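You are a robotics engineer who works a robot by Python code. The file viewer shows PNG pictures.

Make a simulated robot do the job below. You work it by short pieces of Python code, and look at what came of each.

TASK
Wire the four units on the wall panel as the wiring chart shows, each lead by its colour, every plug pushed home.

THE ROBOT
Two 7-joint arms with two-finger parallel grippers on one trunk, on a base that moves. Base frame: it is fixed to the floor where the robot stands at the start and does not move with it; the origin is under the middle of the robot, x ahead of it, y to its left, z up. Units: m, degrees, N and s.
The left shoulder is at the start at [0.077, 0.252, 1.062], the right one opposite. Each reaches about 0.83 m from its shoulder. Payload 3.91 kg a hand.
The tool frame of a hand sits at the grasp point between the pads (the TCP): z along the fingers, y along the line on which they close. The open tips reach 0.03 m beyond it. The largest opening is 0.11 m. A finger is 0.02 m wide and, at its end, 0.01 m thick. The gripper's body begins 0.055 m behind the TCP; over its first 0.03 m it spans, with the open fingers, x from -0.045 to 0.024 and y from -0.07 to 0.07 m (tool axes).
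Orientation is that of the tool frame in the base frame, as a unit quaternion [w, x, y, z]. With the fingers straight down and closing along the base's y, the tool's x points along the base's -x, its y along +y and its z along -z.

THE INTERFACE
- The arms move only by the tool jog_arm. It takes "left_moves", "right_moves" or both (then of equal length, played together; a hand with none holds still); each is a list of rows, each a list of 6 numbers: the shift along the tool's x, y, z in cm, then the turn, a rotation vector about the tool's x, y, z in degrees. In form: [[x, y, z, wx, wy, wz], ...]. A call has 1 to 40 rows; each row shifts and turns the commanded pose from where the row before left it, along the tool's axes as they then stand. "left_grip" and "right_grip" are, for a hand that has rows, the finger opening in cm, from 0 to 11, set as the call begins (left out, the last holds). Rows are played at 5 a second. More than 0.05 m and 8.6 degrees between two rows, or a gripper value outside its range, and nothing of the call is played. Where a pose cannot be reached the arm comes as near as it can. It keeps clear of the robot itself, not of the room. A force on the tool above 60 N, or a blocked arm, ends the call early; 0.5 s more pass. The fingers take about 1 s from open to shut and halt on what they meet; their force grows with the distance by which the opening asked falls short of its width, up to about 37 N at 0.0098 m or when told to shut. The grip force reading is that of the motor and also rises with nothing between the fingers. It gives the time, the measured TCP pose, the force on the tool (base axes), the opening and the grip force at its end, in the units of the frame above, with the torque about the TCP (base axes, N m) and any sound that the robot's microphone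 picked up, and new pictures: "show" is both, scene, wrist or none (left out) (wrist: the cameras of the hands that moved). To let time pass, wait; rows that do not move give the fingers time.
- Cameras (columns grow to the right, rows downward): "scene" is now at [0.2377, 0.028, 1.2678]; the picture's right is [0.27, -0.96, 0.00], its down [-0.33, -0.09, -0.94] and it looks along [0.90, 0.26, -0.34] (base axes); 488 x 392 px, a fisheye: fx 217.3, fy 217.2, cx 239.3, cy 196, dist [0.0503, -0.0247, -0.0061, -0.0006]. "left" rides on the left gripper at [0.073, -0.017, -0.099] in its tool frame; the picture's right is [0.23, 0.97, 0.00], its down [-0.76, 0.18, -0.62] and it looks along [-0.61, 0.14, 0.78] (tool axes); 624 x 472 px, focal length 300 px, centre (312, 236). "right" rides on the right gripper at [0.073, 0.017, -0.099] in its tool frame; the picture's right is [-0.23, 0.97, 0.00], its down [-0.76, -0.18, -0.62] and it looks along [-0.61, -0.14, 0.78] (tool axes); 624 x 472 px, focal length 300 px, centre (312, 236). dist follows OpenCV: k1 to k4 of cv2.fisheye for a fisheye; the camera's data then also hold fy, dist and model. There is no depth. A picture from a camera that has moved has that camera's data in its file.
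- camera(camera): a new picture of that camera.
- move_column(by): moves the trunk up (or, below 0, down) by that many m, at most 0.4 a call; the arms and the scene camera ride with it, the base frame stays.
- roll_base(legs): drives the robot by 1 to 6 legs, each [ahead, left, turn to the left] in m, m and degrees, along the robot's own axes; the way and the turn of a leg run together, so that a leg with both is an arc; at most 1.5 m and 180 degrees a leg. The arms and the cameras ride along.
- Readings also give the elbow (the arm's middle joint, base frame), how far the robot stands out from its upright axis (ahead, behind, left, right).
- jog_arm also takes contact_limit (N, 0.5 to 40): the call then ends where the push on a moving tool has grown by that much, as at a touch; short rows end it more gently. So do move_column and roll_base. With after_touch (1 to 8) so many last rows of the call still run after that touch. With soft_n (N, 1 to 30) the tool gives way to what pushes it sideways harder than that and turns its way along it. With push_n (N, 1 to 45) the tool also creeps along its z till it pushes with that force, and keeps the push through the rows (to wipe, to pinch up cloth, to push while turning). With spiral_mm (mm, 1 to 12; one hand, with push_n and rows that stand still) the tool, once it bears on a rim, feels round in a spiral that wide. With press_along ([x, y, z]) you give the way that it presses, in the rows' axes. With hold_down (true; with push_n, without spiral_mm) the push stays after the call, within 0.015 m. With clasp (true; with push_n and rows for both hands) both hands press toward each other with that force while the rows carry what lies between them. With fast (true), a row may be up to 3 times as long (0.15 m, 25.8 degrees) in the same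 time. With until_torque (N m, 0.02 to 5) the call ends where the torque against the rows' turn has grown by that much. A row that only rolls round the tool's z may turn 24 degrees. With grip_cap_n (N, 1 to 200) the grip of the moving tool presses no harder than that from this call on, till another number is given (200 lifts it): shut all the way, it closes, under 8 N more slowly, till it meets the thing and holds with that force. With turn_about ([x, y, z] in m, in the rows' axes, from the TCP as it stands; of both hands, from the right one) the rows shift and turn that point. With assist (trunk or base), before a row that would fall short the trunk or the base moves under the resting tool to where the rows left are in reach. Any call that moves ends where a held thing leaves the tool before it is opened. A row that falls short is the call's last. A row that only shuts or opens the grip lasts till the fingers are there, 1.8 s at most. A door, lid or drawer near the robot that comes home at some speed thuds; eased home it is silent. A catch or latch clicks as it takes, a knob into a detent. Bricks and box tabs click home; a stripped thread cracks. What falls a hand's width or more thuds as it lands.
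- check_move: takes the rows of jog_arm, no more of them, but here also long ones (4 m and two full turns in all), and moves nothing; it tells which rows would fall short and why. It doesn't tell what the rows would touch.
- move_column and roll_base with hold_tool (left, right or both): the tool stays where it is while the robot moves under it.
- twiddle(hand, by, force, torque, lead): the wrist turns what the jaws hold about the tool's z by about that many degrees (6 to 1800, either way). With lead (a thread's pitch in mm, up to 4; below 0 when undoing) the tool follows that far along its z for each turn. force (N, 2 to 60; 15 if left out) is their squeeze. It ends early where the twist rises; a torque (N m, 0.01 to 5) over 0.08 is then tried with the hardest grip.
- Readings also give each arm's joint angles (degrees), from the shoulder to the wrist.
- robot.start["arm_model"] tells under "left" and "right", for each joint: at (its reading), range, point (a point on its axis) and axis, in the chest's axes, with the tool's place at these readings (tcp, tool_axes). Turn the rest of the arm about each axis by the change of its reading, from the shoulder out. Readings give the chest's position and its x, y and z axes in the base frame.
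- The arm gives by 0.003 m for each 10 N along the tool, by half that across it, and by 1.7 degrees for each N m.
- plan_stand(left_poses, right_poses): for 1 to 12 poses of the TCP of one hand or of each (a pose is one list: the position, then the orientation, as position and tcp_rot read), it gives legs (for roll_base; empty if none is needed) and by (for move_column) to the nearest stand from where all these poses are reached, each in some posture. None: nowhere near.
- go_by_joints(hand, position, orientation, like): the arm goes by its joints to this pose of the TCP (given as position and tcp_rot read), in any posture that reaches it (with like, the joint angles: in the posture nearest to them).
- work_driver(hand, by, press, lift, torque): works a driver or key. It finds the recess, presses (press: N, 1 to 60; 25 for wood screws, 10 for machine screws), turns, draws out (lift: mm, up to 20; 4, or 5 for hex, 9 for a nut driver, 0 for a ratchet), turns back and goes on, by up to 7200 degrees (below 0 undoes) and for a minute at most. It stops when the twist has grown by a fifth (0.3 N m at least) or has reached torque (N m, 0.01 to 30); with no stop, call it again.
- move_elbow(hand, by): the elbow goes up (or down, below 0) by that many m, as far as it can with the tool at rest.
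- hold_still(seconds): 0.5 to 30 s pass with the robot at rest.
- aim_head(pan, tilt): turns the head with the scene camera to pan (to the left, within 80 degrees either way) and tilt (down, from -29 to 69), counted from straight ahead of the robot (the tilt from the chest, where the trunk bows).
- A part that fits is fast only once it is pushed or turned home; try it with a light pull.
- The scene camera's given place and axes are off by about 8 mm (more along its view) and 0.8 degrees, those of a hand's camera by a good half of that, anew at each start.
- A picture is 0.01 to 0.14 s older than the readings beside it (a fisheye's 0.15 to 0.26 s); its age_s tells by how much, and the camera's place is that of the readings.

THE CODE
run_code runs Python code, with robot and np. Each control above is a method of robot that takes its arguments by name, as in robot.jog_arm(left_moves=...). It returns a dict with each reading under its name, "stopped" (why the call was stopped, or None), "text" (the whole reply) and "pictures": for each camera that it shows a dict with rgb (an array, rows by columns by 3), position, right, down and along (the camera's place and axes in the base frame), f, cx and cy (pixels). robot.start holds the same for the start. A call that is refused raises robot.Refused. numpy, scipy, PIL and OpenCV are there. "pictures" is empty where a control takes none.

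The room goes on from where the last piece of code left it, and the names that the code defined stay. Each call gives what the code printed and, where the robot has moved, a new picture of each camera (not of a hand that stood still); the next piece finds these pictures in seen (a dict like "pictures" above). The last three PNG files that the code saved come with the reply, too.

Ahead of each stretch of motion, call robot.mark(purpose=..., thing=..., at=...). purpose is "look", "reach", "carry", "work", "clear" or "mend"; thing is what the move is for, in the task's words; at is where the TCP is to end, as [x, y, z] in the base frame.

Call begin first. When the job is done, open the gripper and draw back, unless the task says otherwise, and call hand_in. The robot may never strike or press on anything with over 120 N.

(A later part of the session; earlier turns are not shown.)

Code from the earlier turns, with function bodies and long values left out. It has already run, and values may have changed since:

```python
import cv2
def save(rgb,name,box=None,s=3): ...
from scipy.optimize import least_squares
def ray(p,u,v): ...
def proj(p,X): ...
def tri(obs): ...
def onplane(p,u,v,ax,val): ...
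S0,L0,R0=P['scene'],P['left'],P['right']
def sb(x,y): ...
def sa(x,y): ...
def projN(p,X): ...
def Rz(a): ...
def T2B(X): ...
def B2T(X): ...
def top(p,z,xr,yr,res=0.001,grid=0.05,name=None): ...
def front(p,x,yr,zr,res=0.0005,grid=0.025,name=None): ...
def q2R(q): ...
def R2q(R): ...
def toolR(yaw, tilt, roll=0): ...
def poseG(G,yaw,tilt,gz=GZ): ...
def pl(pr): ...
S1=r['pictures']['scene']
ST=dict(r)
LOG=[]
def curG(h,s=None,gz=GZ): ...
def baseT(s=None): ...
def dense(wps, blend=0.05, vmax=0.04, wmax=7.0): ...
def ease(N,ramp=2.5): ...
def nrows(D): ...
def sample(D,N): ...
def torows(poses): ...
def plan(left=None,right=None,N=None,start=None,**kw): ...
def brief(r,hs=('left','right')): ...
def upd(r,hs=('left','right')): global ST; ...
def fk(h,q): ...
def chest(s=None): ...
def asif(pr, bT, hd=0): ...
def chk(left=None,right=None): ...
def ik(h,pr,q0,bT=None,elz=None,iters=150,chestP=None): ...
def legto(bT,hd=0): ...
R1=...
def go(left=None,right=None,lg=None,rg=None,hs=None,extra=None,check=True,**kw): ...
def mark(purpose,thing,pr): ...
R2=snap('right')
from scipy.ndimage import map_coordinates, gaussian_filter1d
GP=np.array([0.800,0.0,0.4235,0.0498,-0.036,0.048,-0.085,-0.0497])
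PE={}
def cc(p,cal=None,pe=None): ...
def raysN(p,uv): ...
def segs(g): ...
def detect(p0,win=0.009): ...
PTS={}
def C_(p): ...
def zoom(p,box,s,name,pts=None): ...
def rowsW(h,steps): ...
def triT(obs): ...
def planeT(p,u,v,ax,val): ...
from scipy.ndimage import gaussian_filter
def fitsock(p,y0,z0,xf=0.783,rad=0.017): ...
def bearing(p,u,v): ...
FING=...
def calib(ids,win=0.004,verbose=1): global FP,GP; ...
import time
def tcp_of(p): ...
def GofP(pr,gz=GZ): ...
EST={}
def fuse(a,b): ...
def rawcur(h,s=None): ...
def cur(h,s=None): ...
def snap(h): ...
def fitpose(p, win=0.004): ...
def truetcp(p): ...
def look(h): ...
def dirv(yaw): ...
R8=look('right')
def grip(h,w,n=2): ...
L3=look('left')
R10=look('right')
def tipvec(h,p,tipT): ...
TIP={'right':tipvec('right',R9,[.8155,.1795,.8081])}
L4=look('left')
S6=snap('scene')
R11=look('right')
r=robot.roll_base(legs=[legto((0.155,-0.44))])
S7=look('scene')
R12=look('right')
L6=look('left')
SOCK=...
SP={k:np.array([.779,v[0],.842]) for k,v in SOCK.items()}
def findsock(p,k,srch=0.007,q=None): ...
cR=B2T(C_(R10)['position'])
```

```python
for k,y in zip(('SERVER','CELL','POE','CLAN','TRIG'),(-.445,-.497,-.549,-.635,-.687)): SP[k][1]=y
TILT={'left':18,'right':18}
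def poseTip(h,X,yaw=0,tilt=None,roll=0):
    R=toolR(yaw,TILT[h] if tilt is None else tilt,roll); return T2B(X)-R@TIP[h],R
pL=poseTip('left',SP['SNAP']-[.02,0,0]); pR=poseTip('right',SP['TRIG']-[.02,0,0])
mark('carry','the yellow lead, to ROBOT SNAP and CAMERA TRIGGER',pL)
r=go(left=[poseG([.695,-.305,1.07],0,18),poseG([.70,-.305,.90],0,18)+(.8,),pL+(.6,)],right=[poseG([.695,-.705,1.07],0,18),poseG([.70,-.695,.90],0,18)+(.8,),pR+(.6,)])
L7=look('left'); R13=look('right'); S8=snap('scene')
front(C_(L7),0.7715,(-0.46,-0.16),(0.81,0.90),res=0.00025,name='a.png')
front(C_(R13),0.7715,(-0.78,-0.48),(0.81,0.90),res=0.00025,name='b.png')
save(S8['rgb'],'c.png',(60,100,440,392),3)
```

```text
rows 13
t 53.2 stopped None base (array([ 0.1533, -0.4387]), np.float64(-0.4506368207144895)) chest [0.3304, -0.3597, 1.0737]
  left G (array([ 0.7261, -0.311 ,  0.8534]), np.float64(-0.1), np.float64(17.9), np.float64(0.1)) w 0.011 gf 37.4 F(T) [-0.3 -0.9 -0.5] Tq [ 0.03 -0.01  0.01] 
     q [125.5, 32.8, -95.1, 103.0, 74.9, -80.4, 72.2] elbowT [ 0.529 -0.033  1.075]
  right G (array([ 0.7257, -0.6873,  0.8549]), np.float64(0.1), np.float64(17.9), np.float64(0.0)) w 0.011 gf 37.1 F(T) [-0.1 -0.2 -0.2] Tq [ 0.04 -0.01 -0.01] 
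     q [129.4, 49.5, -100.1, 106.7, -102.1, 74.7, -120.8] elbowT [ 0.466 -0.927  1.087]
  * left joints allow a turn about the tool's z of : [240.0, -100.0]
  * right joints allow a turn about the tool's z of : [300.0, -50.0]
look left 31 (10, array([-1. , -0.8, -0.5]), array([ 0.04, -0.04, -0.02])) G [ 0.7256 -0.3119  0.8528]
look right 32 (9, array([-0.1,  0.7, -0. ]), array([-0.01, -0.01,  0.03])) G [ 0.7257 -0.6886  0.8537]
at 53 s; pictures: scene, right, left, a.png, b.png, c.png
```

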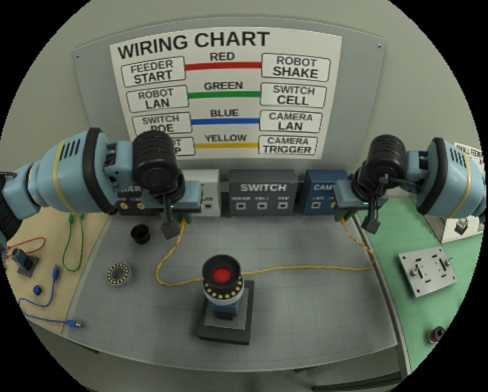

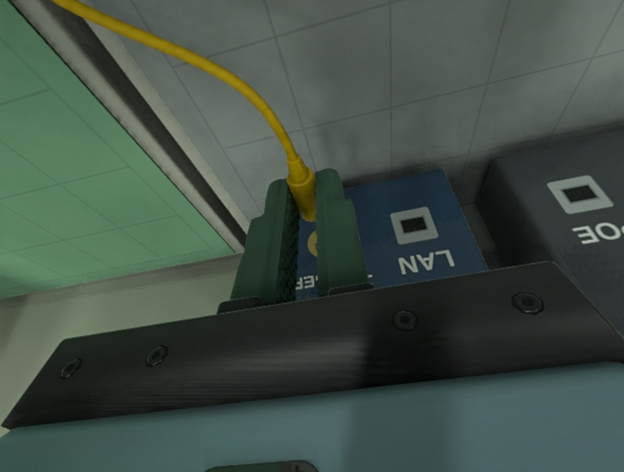

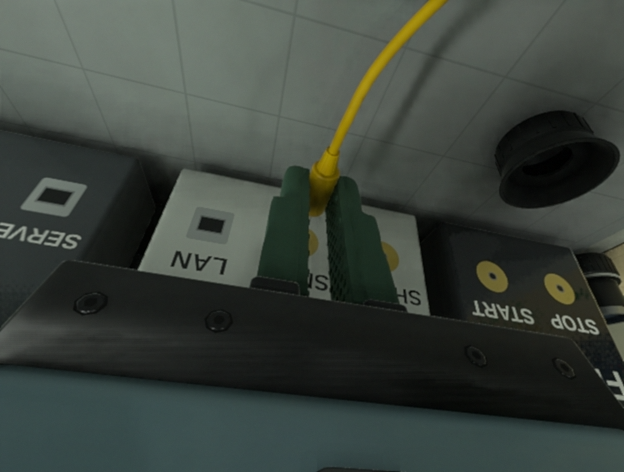

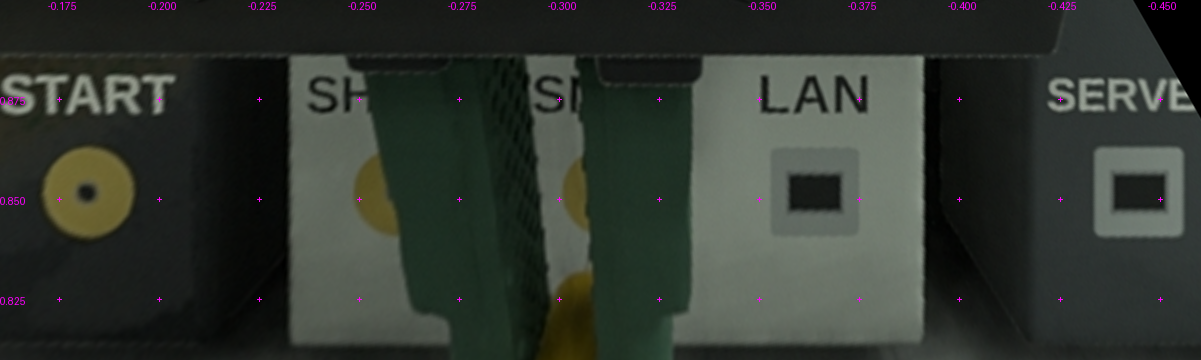

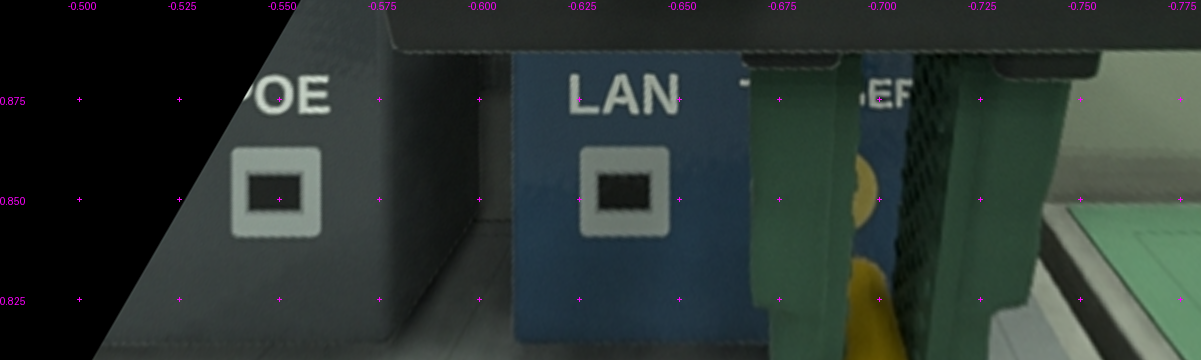

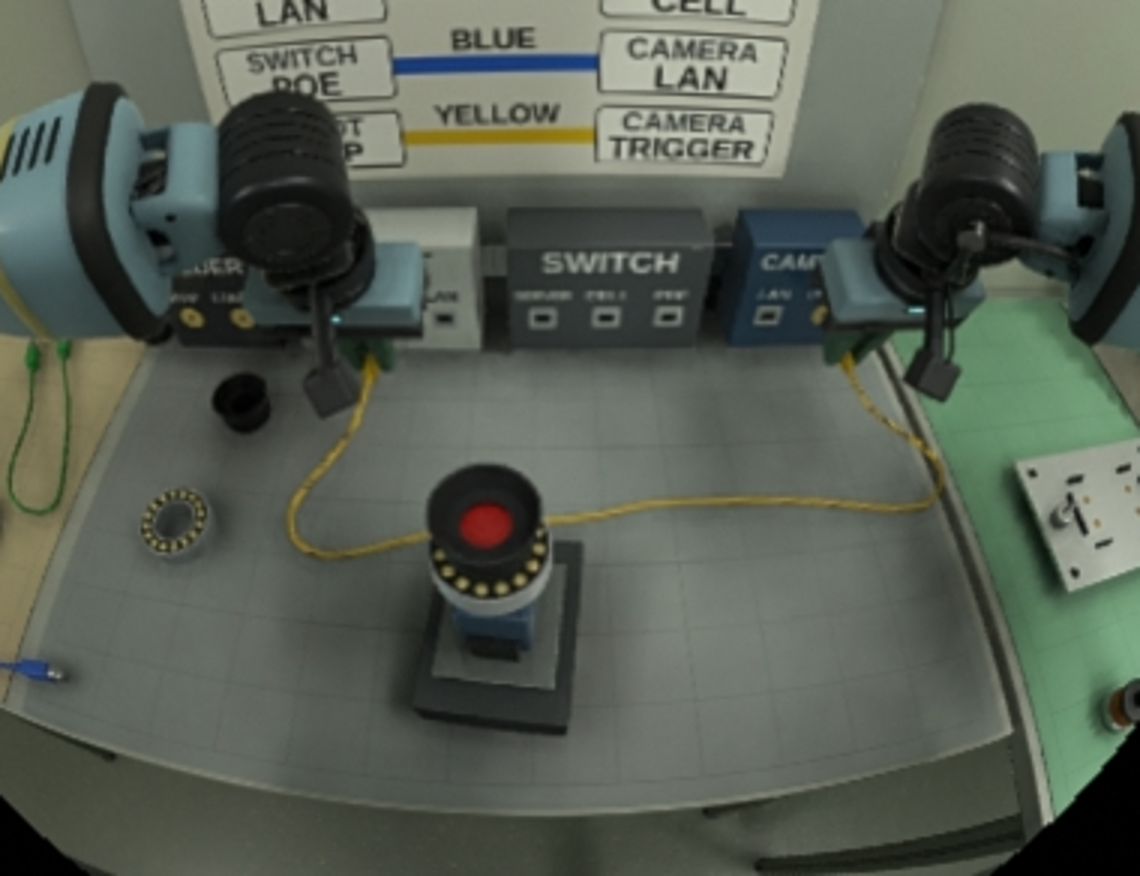

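```python
def findsock(p,k,srch=0.004,q=None,dbg=False):
    q=q or C_(p); c=SP[k]; kind=SOCK[k][1]; res=0.0002; n=110
    a=np.arange(-n,n+1)*res; Y,Z=np.meshgrid(a,a); W=T2B(np.stack([np.full_like(Y,c[0]),c[1]+Y,c[2]+Z],-1)); u,v=projN(q,W)
    img=np.asarray(p['rgb']).astype(np.float32); H,Wd=img.shape[:2]
    if not(8<u[n,n]<Wd-8 and 6<v[n,n]<H-8): return None
    ppm=np.sqrt(abs((u[n,n+5]-u[n,n])*(v[n+5,n]-v[n,n])-(v[n,n+5]-v[n,n])*(u[n+5,n]-u[n,n])))
    A=cv2.remap(img,u.astype(np.float32),v.astype(np.float32),cv2.INTER_CUBIC,borderMode=cv2.BORDER_REPLICATE)
    bad=(u<1)|(v<1)|(u>Wd-2)|(v>H-2)
    if kind=='o':
        F=(A[...,0]+A[...,1])/2-A[...,2]; t=np.linspace(0,2*np.pi,48,endpoint=False); N=np.stack([np.cos(t),np.sin(t)],1); B=N*0.011
    else:
        F=A.mean(-1)*(1 if kind=='s' else -1); hw,hh=(0.011,0.011) if (kind=='s' or ppm>0.9) else (0.007,0.0052); B=[];N=[]
        for s in np.linspace(-.7,.7,10):
            B+=[(hw,s*hh),(-hw,s*hh),(s*hw,hh),(s*hw,-hh)]; N+=[(1,0),(-1,0),(0,1),(0,-1)]
        B=np.array(B);N=np.array(N,float)
    Fs=gaussian_filter(F,2); gz,gy=np.gradient(Fs); gy[bad]=0;gz[bad]=0
    m=int(srch/res); S=np.zeros((2*m+1,2*m+1))
    for b_,nn in zip(B,N):
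        iy,iz=int(round(b_[0]/res))+n,int(round(b_[1]/res))+n
        S+=np.sqrt(np.clip(-(gy*nn[0]+gz*nn[1])[iz-m:iz+m+1,iy-m:iy+m+1],0,None))
    iz,iy=np.unravel_index(np.argmax(S),S.shape); c0=np.array([iy-m,iz-m])*res
    s=np.arange(-.002,.00201,.00005); E=[]
    for b_,nn in zip(B,N):
        pts=(c0+b_+s[:,None]*nn)/res+n; gr=-(map_coordinates(gy,[pts[:,1],pts[:,0]],order=1)*nn[0]+map_coordinates(gz,[pts[:,1],pts[:,0]],order=1)*nn[1]); i=np.argmax(gr)
        if 0<i<len(s)-1 and gr[i]>0.4: E.append((nn[0],nn[1],s[i],gr[i]))
    E=np.array(E)
    if len(E)<0.7*len(B): return None
    cols=[E[:,0],E[:,1],np.ones(len(E))] if kind=='o' else [E[:,0],E[:,1],abs(E[:,0]),abs(E[:,1])]
    M=np.stack(cols,1); tol=max(0.35,0.4/ppm); sol=least_squares(lambda x:(M@x-E[:,2])*1e3,np.zeros(M.shape[1]),loss='cauchy',f_scale=tol/2,x_scale=1e-3)
    inl=np.mean(abs(sol.fun)<tol)*len(E)/len(B)
    if inl<0.7: return None
    X=c+[0,c0[0]+sol.x[0],c0[1]+sol.x[1]]; return proj(q,T2B(X)),X,round(inl,2),(sol.x[2:]*1000).round(1),round(ppm,2)
PTS.clear()
for p in (R1,R2,R10,R11,S7,R12,L6,L7,R13):
    for k in SOCK:
        o=findsock(p,k)
        if o: print(p['id'],p['cam'],k,o[1],*o[2:]); PTS.setdefault(k,[]).append((p['id'],*o[0]))
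FING+= [(L3,-1,.022,297.3,165.8),(L3,1,.022,347,177)]
t0=time.time()
IDS=[0,1,2,3,4,9,13,R10['id'],L3['id'],L4['id'],R8['id'],R11['id'],S7['id'],L6['id'],L7['id'],R13['id']]
calib(IDS,verbose=2); print(time.time()-t0)
```

```text
3 right STOP [ 0.7715 -0.1308  0.8515] 0.85 [0.4] 0.38
3 right START [ 0.7715 -0.1824  0.8519] 0.77 [0.4] 0.38
3 right SHAKE [ 0.7715 -0.26    0.8526] 0.77 [-0.6] 0.37
3 right POE [ 0.7715 -0.5486  0.8523] 0.82 [1.  0.2] 0.33
3 right CLAN [ 0.7715 -0.6356  0.8521] 0.88 [1.2 0.6] 0.32
3 right TRIG [ 0.7715 -0.6879  0.8522] 0.73 [-0.1] 0.32
4 right SHAKE [ 0.7715 -0.2592  0.8521] 1.0 [-0.1] 0.96
22 right STOP [ 0.7715 -0.1303  0.8519] 0.92 [0.3] 0.87
22 right START [ 0.7715 -0.1823  0.8518] 0.94 [0.2] 0.85
22 right SHAKE [ 0.7715 -0.2595  0.8519] 1.0 [-0.2] 0.82
22 right SNAP [ 0.7715 -0.3115  0.852 ] 0.92 [-0.2] 0.81
22 right RLAN [ 0.7715 -0.3641  0.8515] 1.0 [-0.4 -0.7] 0.79
27 right START [ 0.7715 -0.1829  0.8512] 0.71 [-0.2] 0.52
27 right SNAP [ 0.7715 -0.3119  0.851 ] 0.77 [-0.1] 0.48
27 right RLAN [ 0.7715 -0.3643  0.8508] 0.92 [-0.  -0.9] 0.47
27 right SERVER [ 0.7715 -0.445   0.8519] 0.8 [0.3 0.7] 0.45
27 right CELL [ 0.7715 -0.4967  0.8524] 0.8 [0.3 0.1] 0.44
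27 right POE [ 0.7715 -0.5487  0.8529] 0.75 [0.6 0.3] 0.43
28 scene STOP [ 0.7715 -0.1311  0.8516] 0.85 [0.2] 0.29
28 scene START [ 0.7715 -0.1827  0.8522] 0.81 [0.4] 0.3
28 scene SHAKE [ 0.7715 -0.2595  0.8528] 0.85 [-0.2] 0.32
28 scene SNAP [ 0.7715 -0.3122  0.8528] 0.83 [-0.3] 0.33
28 scene RLAN [ 0.7715 -0.3633  0.8512] 1.0 [ 0.2 -0.3] 0.34
28 scene SERVER [ 0.7715 -0.4444  0.8518] 0.88 [0.5 0.4] 0.34
28 scene CELL [ 0.7715 -0.4961  0.8517] 0.95 [0.5 0.8] 0.34
28 scene POE [ 0.7715 -0.5481  0.8517] 0.92 [0.2 1.4] 0.34
28 scene CLAN [ 0.7715 -0.6347  0.8523] 0.78 [0.2 0.9] 0.32
28 scene TRIG [ 0.7715 -0.6872  0.8527] 0.83 [0.2] 0.31
30 left STOP [ 0.7715 -0.1302  0.8519] 0.79 [0.1] 0.47
30 left START [ 0.7715 -0.1819  0.8518] 0.71 [0.] 0.49
30 left SHAKE [ 0.7715 -0.2591  0.8521] 0.79 [-0.3] 0.51
31 left STOP [ 0.7715 -0.1298  0.8521] 1.0 [0.3] 1.25
31 left START [ 0.7715 -0.182   0.852 ] 1.0 [0.3] 1.32
31 left RLAN [ 0.7715 -0.3636  0.8522] 1.0 [0.1 0.1] 1.64
31 left SERVER [ 0.7715 -0.4446  0.8521] 1.0 [0.2 0.2] 1.83
32 right POE [ 0.7715 -0.5489  0.8521] 1.0 [0.1 0.2] 1.81
32 right CLAN [ 0.7715 -0.636   0.8523] 1.0 [0.2 0.2] 1.62
left [-3.2  0.4  3. ] [-0.43  0.3  -0.21] sd [0.2 0.6 0.5] [0.05 0.04 0.04]
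right [2.8 0.1 0.7] [-0.34 -0.2   0.54] sd [0.2 0.6 0.5] [0.04 0.04 0.03]
scene [2.3 0.8 8.2] [ 0.36 -0.38  0.08] sd [0.8 1.1 0.8] [0.11 0.09 0.08]
grid [ 0.8028  0.0005  0.4296  0.0495 -0.0369  0.0478 -0.0868 -0.05  ] ang 0.028330249486546184 sdz 0.0007849812539837051 FP [0.0089 0.0294 0.002 ]
fing [ 0.5 -0.8 -1.3 -0.  -0.3 -0.7 -0.5  0.   0.2  0.3  0.1  0.5  0.5  0.4  0.4 -0.1 -0.2  0.5  0.3  0.4]
0 left 98 med 0.06 [0.2 0.6 0. ] [-0.02  0.06 -0.04]
1 right 129 med 0.06 [-0.6  0.   0.8] [ 0.01 -0.04  0.01]
2 left 39 med 0.05 [0.1 0.2 0.3] [-0.03  0.03  0.01]
3 right 158 med 0.07 [ 1.2 -0.3 -0.5] [ 0.01  0.01 -0.02]
4 right 31 med 0.08 [-0.3 -0.4  0.3] [ 0.03  0.01 -0.1 ]
9 right 8 med 0.11 [-0.2 -0.3 -0.1] [ 0.02 -0.03 -0.02]
13 right 23 med 0.07 [0.1 0.7 0.5] [-0.03  0.01 -0.04]
22 right 27 med 0.08 [ 0.7  0.2 -0.6] [-0.04 -0.    0.09]
21 left 28 med 0.07 [ 0.1 -0.8 -0.3] [ 0.04 -0.01  0.04]
24 left 21 med 0.08 [-0.4 -0.7 -0.1] [ 0.03 -0.02  0.01]
19 right 13 med 0.06 [-0.4  0.3 -1.1] [-0.02  0.02  0.  ]
27 right 6 med 0.03 [ 0.4 -0.2  0.1] [0.02 0.06 0.06]
28 scene 131 med 0.13 [0.  0.  0.1] [ 0. -0.  0.]
30 left 13 med 0.07 [-0.4  0.1  0.1] [-0.04 -0.07  0.01]
31 left 10 med 0.04 [-0.6 -0.5 -0.1] [ 0.04 -0.03 -0.04]
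32 right 9 med 0.03 [0.3 0.4 0.2] [-0.03  0.    0.04]
STOP [ 0.7712 -0.1302  0.8526] [ 0.1  0.1 -0.1 -0.1 -0.3 -0.2  0.  -0.  -0.1 -0. ]
START [ 0.7713 -0.1821  0.8525] [-0.  -0.  -0.1  0.   0.2 -0.1 -0.1  0.  -0.2 -0.   0.   0. ]
SHAKE [ 0.7712 -0.2591  0.8527] [ 0.3 -0.2 -0.   0.1 -0.   0.1  0.   0.1 -0.   0. ]
POE [ 0.7713 -0.5484  0.8526] [-0.   0.   0.1 -0.2  0.3 -0.1  0.   0.1]
CLAN [ 0.7716 -0.6353  0.8524] [ 0.1  0.1  0.3  0.   0.  -0. ]
TRIG [ 0.771  -0.6867  0.8532] [ 0.   0.1 -0.   0.1]
SNAP [ 0.7713 -0.3112  0.8525] [-0.  -0.  -0.   0.2 -0.2  0.2]
RLAN [ 0.771  -0.3632  0.8527] [-0.1  0.2  0.   0.   0.1 -0.2  0.1 -0.1]
SERVER [ 0.7712 -0.4441  0.8526] [ 0.1 -0.1  0.1 -0.1 -0.   0. ]
CELL [ 0.7712 -0.4959  0.853 ] [ 0.1 -0.1  0.1 -0.2]
15.55421757698059
at 53 s; pictures: none, as the robot has not moved
```

```python
for k,y in zip(SP,(-.1302,-.1822,-.2591,-.3111,-.3631,-.4441,-.4961,-.5482,-.6352,-.6872)): SP[k]=np.array([.7712,y,.8526])
ZP=GP[0]+.0058
TIP['right']=tipvec('right',R8,planeT(R8,316.3,226.5,2,ZP)); TIP['left']=tipvec('left',L4,planeT(L4,302.3,221.8,2,ZP)); print(TIP)
def fitpose(p,win=0.004):
    o=detect(p,win); g=GP; so=[]
    for k in SOCK:
        s=findsock(p,k,q=cc(p))
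        if s and s[4]>0.6 and s[2]>0.85: so.append((k,s[0]))
    if len(o)+2*len(so)<4: return len(o)
    def f(x):
        q=cc(p,None,x); res=[x[:3]/.0008,x[3:]/.0012]
        if len(o):
            d=raysN(q,o[:,:2]); X=q['position']+d*((g[0]-q['position'][2])/d[:,2])[:,None]; X=B2T(X)@Rz(g[1])
            e=np.where(o[:,2]==0,X[:,0]-(g[2]+g[3]*o[:,4]),X[:,1]-np.where(o[:,3]==0,g[4]+g[5]*o[:,4],g[6]+g[7]*o[:,4]))*1000*o[:,5]
            res.append(np.sign(e)*np.sqrt(np.log1p((e/0.4)**2))*0.4/0.25)
        for k,uv in so: res.append((proj(q,T2B(SP[k]))-uv)/0.2)
        return np.concatenate(res)
    s=least_squares(f,np.zeros(6),x_scale=1e-3); PE[p['id']]=s.x
    return len(o),[k for k,_ in so],(s.x[:3]*1000).round(1),np.degrees(s.x[3:]).round(2)
def tipT(h): t,R=cur(h); return B2T(t+R@TIP[h])
for h,p in(('left',L7),('right',R13)): print(fitpose(p)); EST[h]=(ST['t'],truetcp(p))
print(tipT('left')-SP['SNAP'],tipT('right')-SP['TRIG'])
pL=poseTip('left',SP['SNAP']-[.004,0,0]); pR=poseTip('right',SP['TRIG']-[.004,0,0])
mark('carry','the yellow lead\'s plugs, to ROBOT SNAP and CAMERA TRIGGER',pL)
r=go(left=[pL+(.2,)],right=[pR+(.2,)])
L8=look('left'); R14=look('right')
print(tipT('left')-SP['SNAP'],tipT('right')-SP['TRIG'])
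zoom(L8,(240,130,400,290),5,'a.png',[[SP['SNAP']],[tipT('left')]]); zoom(R14,(230,130,390,290),5,'b.png',[[SP['TRIG']],[tipT('right')]])
```

```text
{'right': array([-0.0262,  0.    ,  0.0344]), 'left': array([-0.0245,  0.    ,  0.034 ])}
(10, ['STOP', 'START', 'RLAN', 'SERVER'], array([-0.5, -0.5, -0. ]), array([ 0.03, -0.04, -0.04]))
(9, ['POE', 'CLAN'], array([0.4, 0.5, 0.1]), array([-0.03,  0.01, -0.  ]))
[-0.0194 -0.0003  0.0002] [-0.0178 -0.0007  0.001 ]
rows 5
t 54.4 stopped None base (array([ 0.1533, -0.4387]), np.float64(-0.4506368207144895)) chest [0.3294, -0.3597, 1.0789]
  left G (array([ 0.7408, -0.3104,  0.8529]), np.float64(0.3), np.float64(17.9), np.float64(-0.0)) w 0.011 gf 37.3 F(T) [ 0.5  0.  -1.2] Tq [0.02 0.   0.01] 
     q [124.4, 31.5, -95.1, 99.0, 74.7, -79.5, 70.1] elbowT [ 0.53 -0.04  1.08]
  right G (array([ 0.7378, -0.6862,  0.8517]), np.float64(0.1), np.float64(17.9), np.float64(0.1)) w 0.011 gf 36.9 F(T) [ 0.9 -0.1 -0.8] Tq [-0.03  0.02 -0.01] 
     q [128.8, 47.7, -101.0, 103.4, -101.9, 73.3, -122.1] elbowT [ 0.47  -0.918  1.093]
  * left joints allow a turn about the tool's z of : [240.0, -120.0]
  * right joints allow a turn about the tool's z of : [300.0, -50.0]
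look left 34 (7, ['STOP', 'START', 'RLAN', 'SERVER'], array([-0.3,  0.4,  0.6]), array([ 0.  , -0.06,  0.  ])) G [ 0.741  -0.311   0.8522]
look right 35 (8, ['POE', 'CLAN'], array([-0.3,  1. ,  0.5]), array([-0.04, -0.02, -0.03])) G [ 0.7386 -0.6866  0.8516]
[-0.0044  0.0002 -0.0004] [-0.0051  0.0006 -0.001 ]
at 54 s; pictures: scene, right, left, a.png, b.png
```

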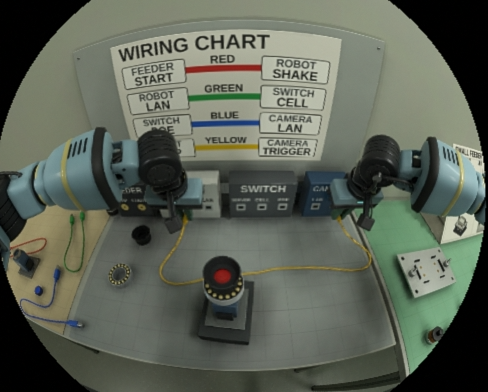

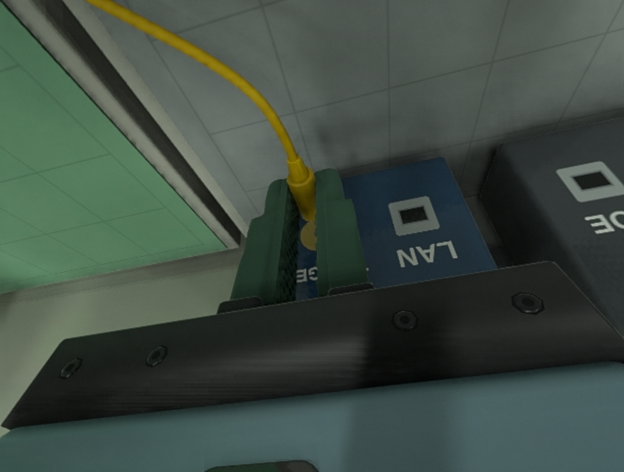

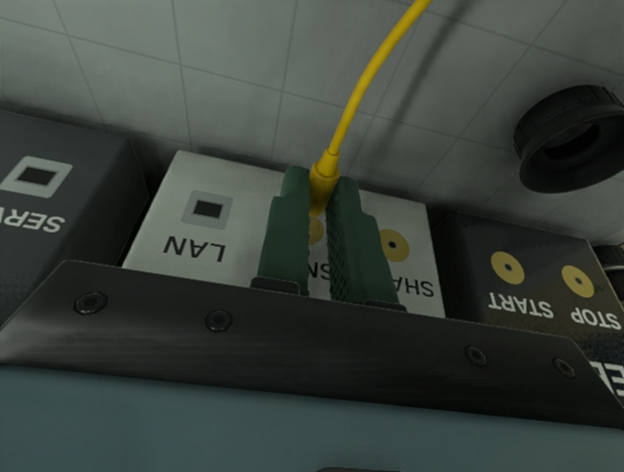

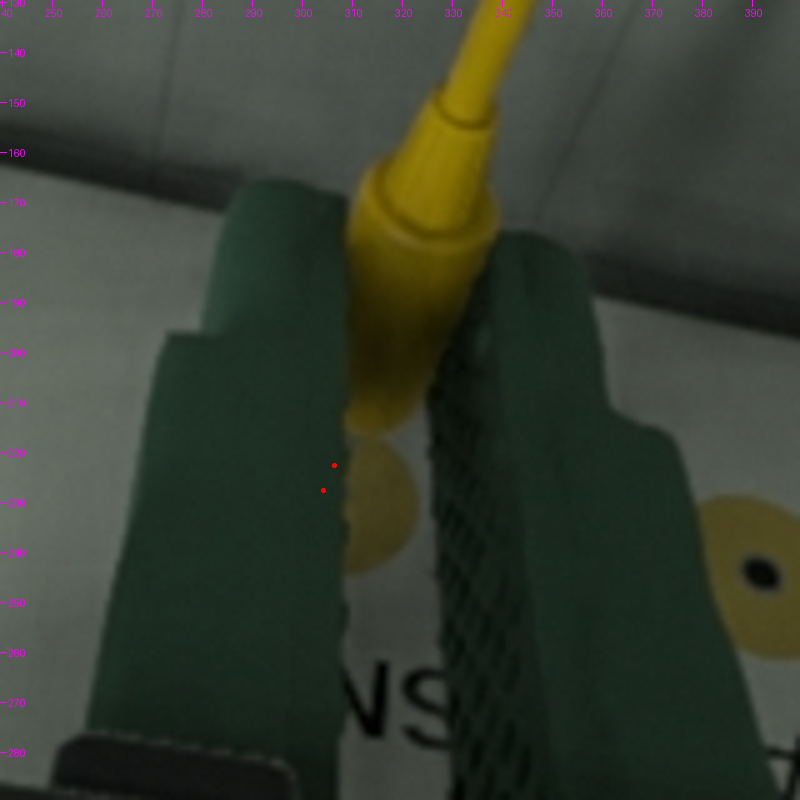

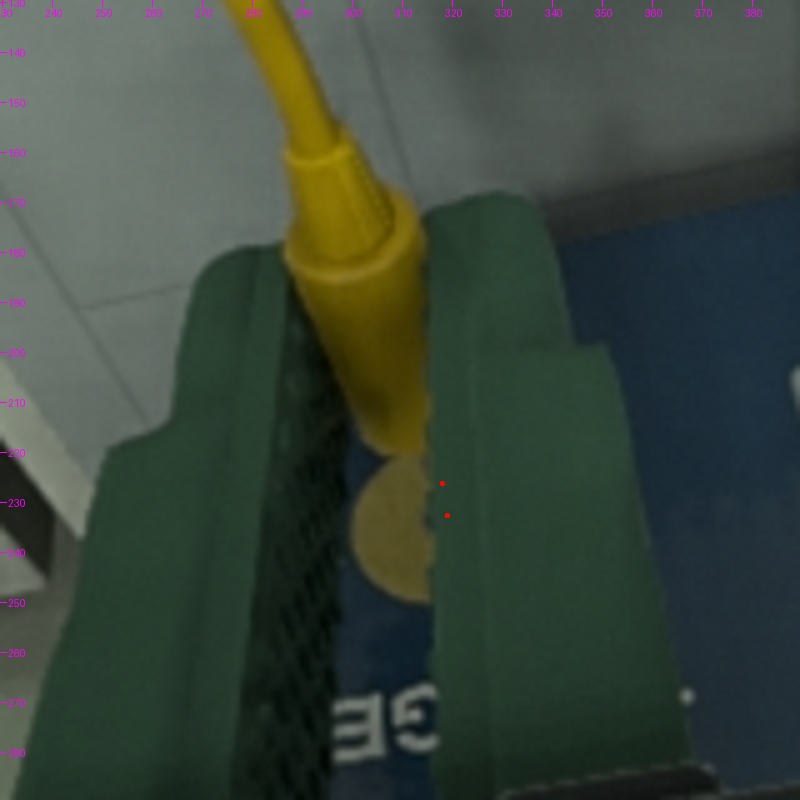

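```python
def push(h,k,depth=0.016,lim=15,step=0.002):
    e=SP[k]-tipT(h); n=int(np.ceil((e[0]+depth)/step))
    steps=[[step,e[1],e[2]]]+[[step,0,0]]*(n-1)
    r=robot.jog_arm(**{h+'_moves':rowsW(h,steps)},contact_limit=lim); upd(r,[h]); p=look(h); print('tip-socket',tipT(h)-SP[k]); return p
mark('work','the yellow lead\'s plug into ROBOT SNAP',poseTip('left',SP['SNAP']+[.0125,0,0]))
L9=push('left','SNAP'); print(ST['text'][-400:])
zoom(L9,(240,130,400,290),5,'a.png')
```

```text
t 57.0 stopped None base (array([ 0.1533, -0.4387]), np.float64(-0.4506368207144895)) chest [0.3295, -0.3605, 1.0786]
  left G (array([ 0.7592, -0.3106,  0.8528]), np.float64(0.3), np.float64(17.0), np.float64(0.0)) w 0.011 gf 36.8 F(T) [-9.2  0.  -1.4] Tq [-0.01  0.27  0.02] 
     q [124.0, 29.8, -94.5, 93.8, 75.9, -79.4, 66.3] elbowT [ 0.537 -0.051  1.077]
  * left joints allow a turn about the tool's z of : [240.0, -110.0]
  * heard : snap
look left 36 (7, ['START', 'SHAKE', 'RLAN'], array([ 0.2, -0.2,  0.5]), array([-0.01, -0.05, -0.03])) G [ 0.7589 -0.311   0.8527]
tip-socket [ 0.0135  0.0001 -0.0003]
t_elbow: [0.7133, -0.7444, 1.0926]
left joints allow a turn about the tool's z of: [240.0, -110.0]
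trunk travel left (down, up): [-0.328, 0.186]
robot x, y, heading: [0.2726, -0.3764, 16.2]
stands out: [0.623, 0.311, 0.459, 0.55]
chest position: [0.3295, -0.3605, 1.0786]
chest axes: [[0.8149, 0.2398, -0.5276], [-0.2823, 0.9593, 0.0], [0.5061, 0.149, 0.8495]]
head pan, tilt: [0.0, 42.0]
heard: snap
at 57 s; pictures: scene, left, a.png
```

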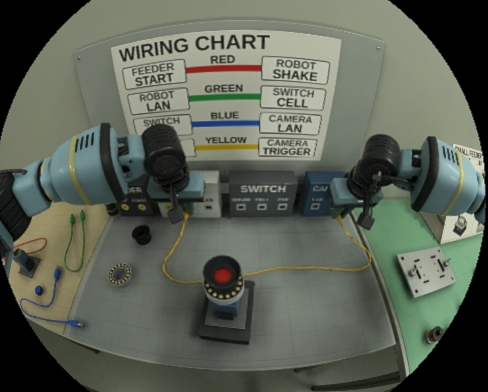

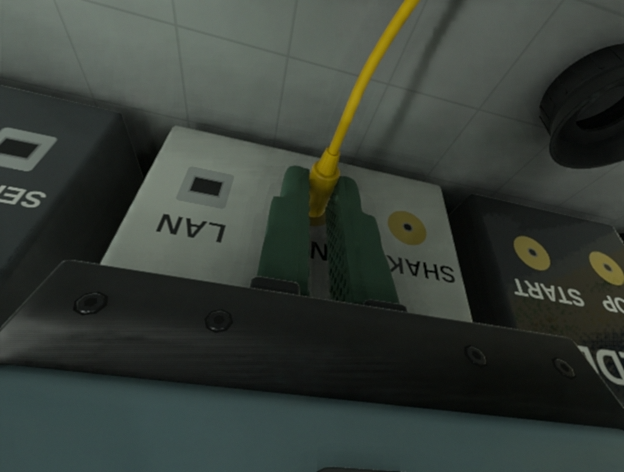

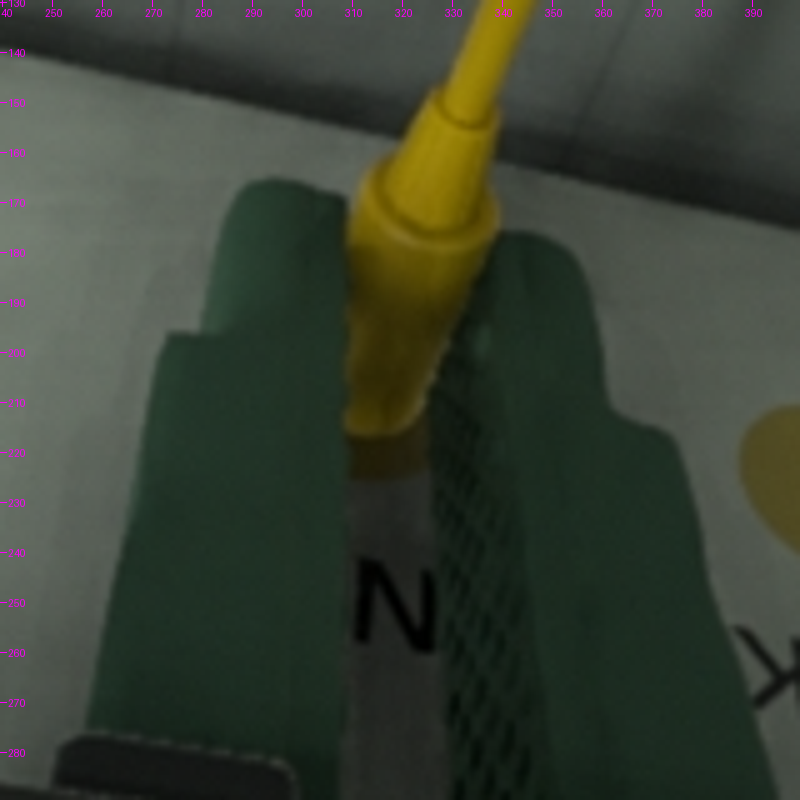

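```python
mark('work','the yellow lead\'s plug into CAMERA TRIGGER',poseTip('right',SP['TRIG']+[.0135,0,0]))
R15=push('right','TRIG',depth=0.017)
zoom(R15,(230,130,390,290),5,'a.png')
```

```text
t 59.8 stopped None base (array([ 0.1533, -0.4387]), np.float64(-0.4506368207144895)) chest [0.3267, -0.3601, 1.0791]
  right G (array([ 0.7577, -0.6871,  0.8539]), np.float64(0.2), np.float64(17.2), np.float64(0.1)) w 0.011 gf 36.8 F(T) [-9.7  1.1 -0.8] Tq [0.04 0.21 0.02] 
     q [128.1, 45.3, -100.3, 97.6, -100.2, 73.1, -125.8] elbowT [ 0.482 -0.911  1.091]
  * right joints allow a turn about the tool's z of : [300.0, -40.0]
  * heard : snap
look right 37 (7, ['CLAN'], array([-0.1, -0.4,  0.2]), array([-0.02, -0.02, -0.08])) G [ 0.7578 -0.6875  0.8525]
tip-socket [ 0.0141 -0.0002 -0.0004]
at 60 s; pictures: scene, right, a.png
```

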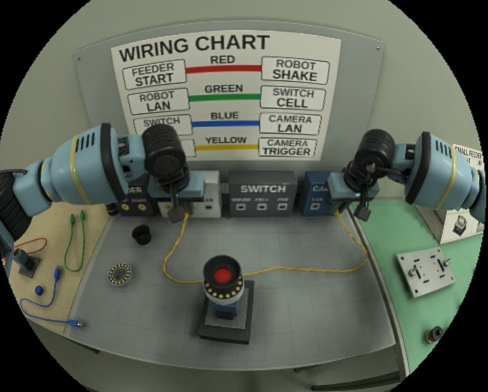

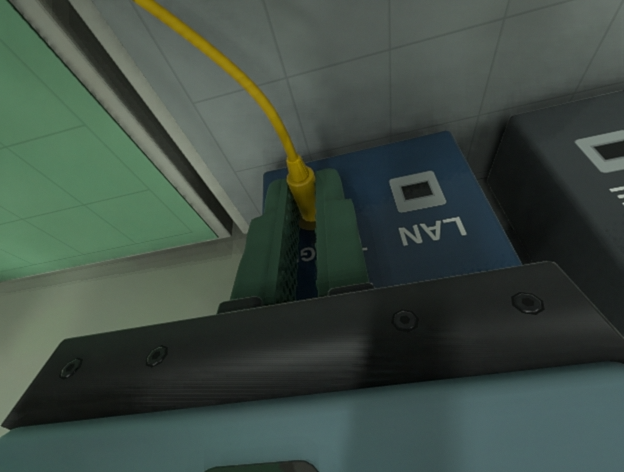

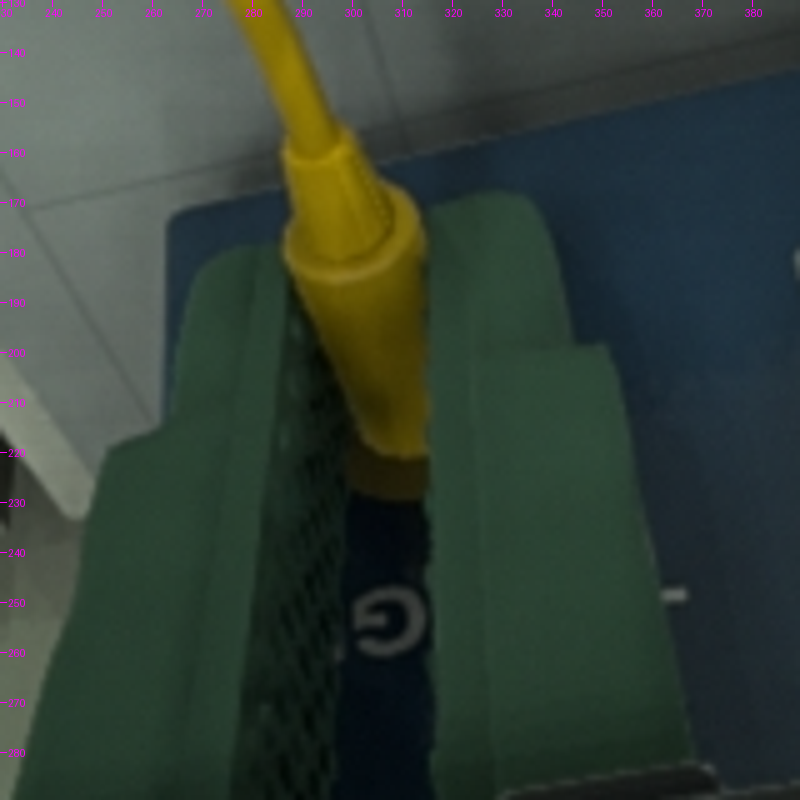

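```python
def pull(hs,back):
    a={h+'_moves':rowsW(h,[[-back[h]/3,0,0]]*3+[[0,0,0]]*3) for h in hs}
    r=robot.jog_arm(**a); upd(r,hs)
    for h in hs: print(h,'mean F(T)',B2T(r[h+'_mean force']).round(2))
    return r
mark('work','light pull on the yellow lead\'s plugs',poseTip('left',SP['SNAP']+[.0125,0,0]))
r=pull(['left','right'],{'left':.0048,'right':.0048})
L10=look('left');R16=look('right'); print(tipT('left')-SP['SNAP'],tipT('right')-SP['TRIG'])
```

```text
t 61.0 stopped None base (array([ 0.1533, -0.4387]), np.float64(-0.4506368207144895)) chest [0.329, -0.3592, 1.0785]
  left G (array([ 0.7593, -0.3107,  0.8527]), np.float64(0.3), np.float64(17.8), np.float64(-0.1)) w 0.011 gf 36.7 F(T) [-0.3 -1.  -3. ] Tq [0.02 0.06 0.  ] 
     q [123.9, 30.0, -94.5, 94.5, 75.2, -79.2, 67.0] elbowT [ 0.535 -0.048  1.078]
  right G (array([ 0.7579, -0.6872,  0.8536]), np.float64(0.1), np.float64(17.8), np.float64(0.2)) w 0.011 gf 36.5 F(T) [-0.5  2.6 -0.9] Tq [0.09 0.05 0.05] 
     q [128.1, 45.8, -100.3, 98.6, -101.0, 72.8, -125.2] elbowT [ 0.481 -0.91   1.091]
  * left_mean force : [-0.61, -0.33, -2.64]
  * right_mean force : [-1.15, 1.94, -0.8]
  * left joints allow a turn about the tool's z of : [240.0, -110.0]
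  * right joints allow a turn about the tool's z of : [300.0, -40.0]
left mean F(T) [-0.68 -0.14 -2.64]
right mean F(T) [-0.55  2.19 -0.8 ]
look left 38 (7, ['START', 'SHAKE', 'RLAN'], array([-0.3,  0. ,  0.5]), array([ 0.  , -0.06, -0.01])) G [ 0.7589 -0.311   0.8526]
look right 39 (6, ['CLAN'], array([-0.3, -0.4,  0.2]), array([-0.01, -0.01, -0.09])) G [ 0.7579 -0.6875  0.8522]
[ 0.0135  0.0002 -0.0002] [ 0.0143 -0.0002 -0.0004]
at 61 s; pictures: scene
```

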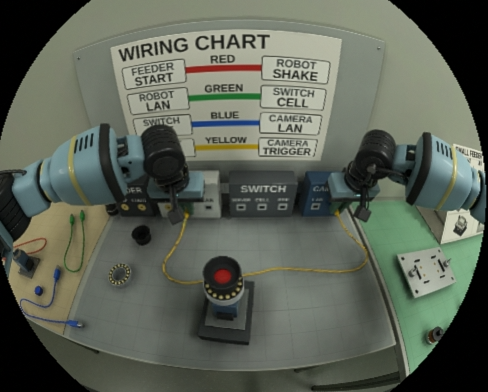

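```python
r=pull(['left','right'],{'left':.0016,'right':.0016})
L10=look('left');R16=look('right'); print(tipT('left')-SP['SNAP'],tipT('right')-SP['TRIG'])
```

```text
t 62.3 stopped None base (array([ 0.1533, -0.4387]), np.float64(-0.4506368207144895)) chest [0.3299, -0.3601, 1.0789]
  left G (array([ 0.7593, -0.3107,  0.8526]), np.float64(0.3), np.float64(18.1), np.float64(-0.1)) w 0.011 gf 37.1 F(T) [ 4.5 -0.7 -2.3] Tq [-0.03 -0.01 -0.06] 
     q [123.9, 30.3, -94.4, 95.0, 74.8, -78.9, 67.3] elbowT [ 0.532 -0.046  1.078]
  right G (array([ 0.7579, -0.6872,  0.8535]), np.float64(0.1), np.float64(18.0), np.float64(0.1)) w 0.011 gf 36.9 F(T) [3.6 2.9 0. ] Tq [ 0.06 -0.05  0.09] 
     q [128.1, 46.0, -100.2, 99.0, -101.3, 72.7, -125.0] elbowT [ 0.479 -0.909  1.091]
  * left_mean force : [4.35, -0.08, -2.29]
  * right_mean force : [2.47, 3.48, -0.04]
  * left joints allow a turn about the tool's z of : [240.0, -110.0]
  * right joints allow a turn about the tool's z of : [300.0, -40.0]
left mean F(T) [ 4.14 -1.32 -2.29]
right mean F(T) [ 3.36  2.63 -0.04]
look left 40 (7, ['START', 'SHAKE', 'RLAN'], array([-0.1, -0.3, -0.1]), array([ 0.02, -0.07, -0.05])) G [ 0.7589 -0.3111  0.8524]
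look right 41 (5, ['CLAN'], array([-0.2, -0.1,  0.4]), array([-0.02, -0.01, -0.07])) G [ 0.7579 -0.6875  0.8522]
[ 0.0135  0.0001 -0.0001] [ 0.0142 -0.0002 -0.0003]
at 62 s; pictures: scene
```

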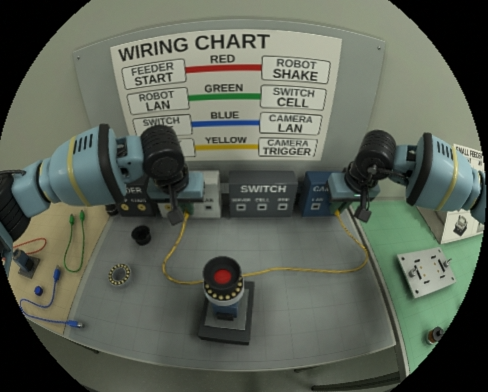

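```python
def release(hs,w=2.4,fwd=0.001):
    a={}
    for h in hs: a[h+'_moves']=rowsW(h,[[fwd,0,0],[0,0,0]]); a[h+'_grip']=w
    r=robot.jog_arm(**a); return upd(r,hs)
eL=poseG([.68,-.16,1.0],15,15); eR=poseG([.72,-.48,1.0],15,15)
mark('clear','the yellow lead\'s plugs',eL)
release(['left','right'])
r=go(left=[poseG([.745,-.311,.90],0,18)+(.5,),poseG([.715,-.28,.97],4,17),eL],right=[poseG([.744,-.6875,.90],0,18)+(.5,),poseG([.725,-.65,.975],4,17),eR],lg=2.8,rg=2.8)
L11=look('left');R17=look('right');S9=snap('scene')
save(S9['rgb'],'a.png',(60,100,440,392),3); save(L11['rgb'],'b.png',(0,0,624,300),2)
```

```text
t 63.1 stopped None base (array([ 0.1533, -0.4387]), np.float64(-0.4506368207144895)) chest [0.3291, -0.3602, 1.0788]
  left G (array([ 0.7567, -0.3108,  0.8537]), np.float64(0.3), np.float64(18.1), np.float64(-0.1)) w 0.024 gf 0.0 F(T) [0.5 0.2 0.3] Tq [-0.01 -0.01 -0.02] 
     q [123.9, 30.4, -94.4, 95.1, 74.8, -79.0, 67.3] elbowT [ 0.534 -0.046  1.077]
  right G (array([ 0.7562, -0.6873,  0.8525]), np.float64(-0.3), np.float64(18.0), np.float64(0.2)) w 0.0243 gf 0.0 F(T) [-0.1 -0.9  0.3] Tq [ 0.02 -0.04  0.  ] 
     q [128.1, 46.1, -100.3, 99.0, -101.4, 72.8, -124.5] elbowT [ 0.479 -0.909  1.091]
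  * left joints allow a turn about the tool's z of : [240.0, -110.0]
  * right joints allow a turn about the tool's z of : [300.0, -40.0]
rows 12
t 65.8 stopped None base (array([ 0.1533, -0.4387]), np.float64(-0.4506368207144895)) chest [0.3307, -0.3599, 1.0722]
  left G (array([ 0.682 , -0.1627,  1.0014]), np.float64(14.7), np.float64(14.9), np.float64(-0.2)) w 0.028 gf 0.1 F(T) [0.9 0.2 0.7] Tq [-0.04  0.01  0.02] 
     q [138.6, 53.2, -84.7, 108.5, 91.2, -99.2, 69.7] elbowT [0.449 0.06  1.127]
  right G (array([ 0.7191, -0.4788,  1.001 ]), np.float64(15.2), np.float64(14.9), np.float64(-0.3)) w 0.0282 gf 0.1 F(T) [ 0.3 -0.3  0.7] Tq [ 0.02  0.   -0.01] 
     q [140.8, 18.5, -89.8, 88.2, -85.0, 88.3, -125.2] elbowT [ 0.534 -0.768  1.168]
  * left joints allow a turn about the tool's z of : [240.0, -100.0]
  * right joints allow a turn about the tool's z of : [300.0, -40.0]
look left 42 (62, ['STOP', 'SHAKE', 'RLAN'], array([ 0.8, -0.8,  0.3]), array([-0.02,  0.01, -0.05])) G [ 0.6811 -0.1615  1.0008]
look right 43 (18, ['SHAKE', 'RLAN', 'SERVER', 'CELL', 'POE', 'CLAN'], array([0.1, 0.1, 0.2]), array([-0.02, -0.06,  0.01])) G [ 0.7197 -0.4794  1.0005]
at 66 s; pictures: scene, right, left, a.png, b.png
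```

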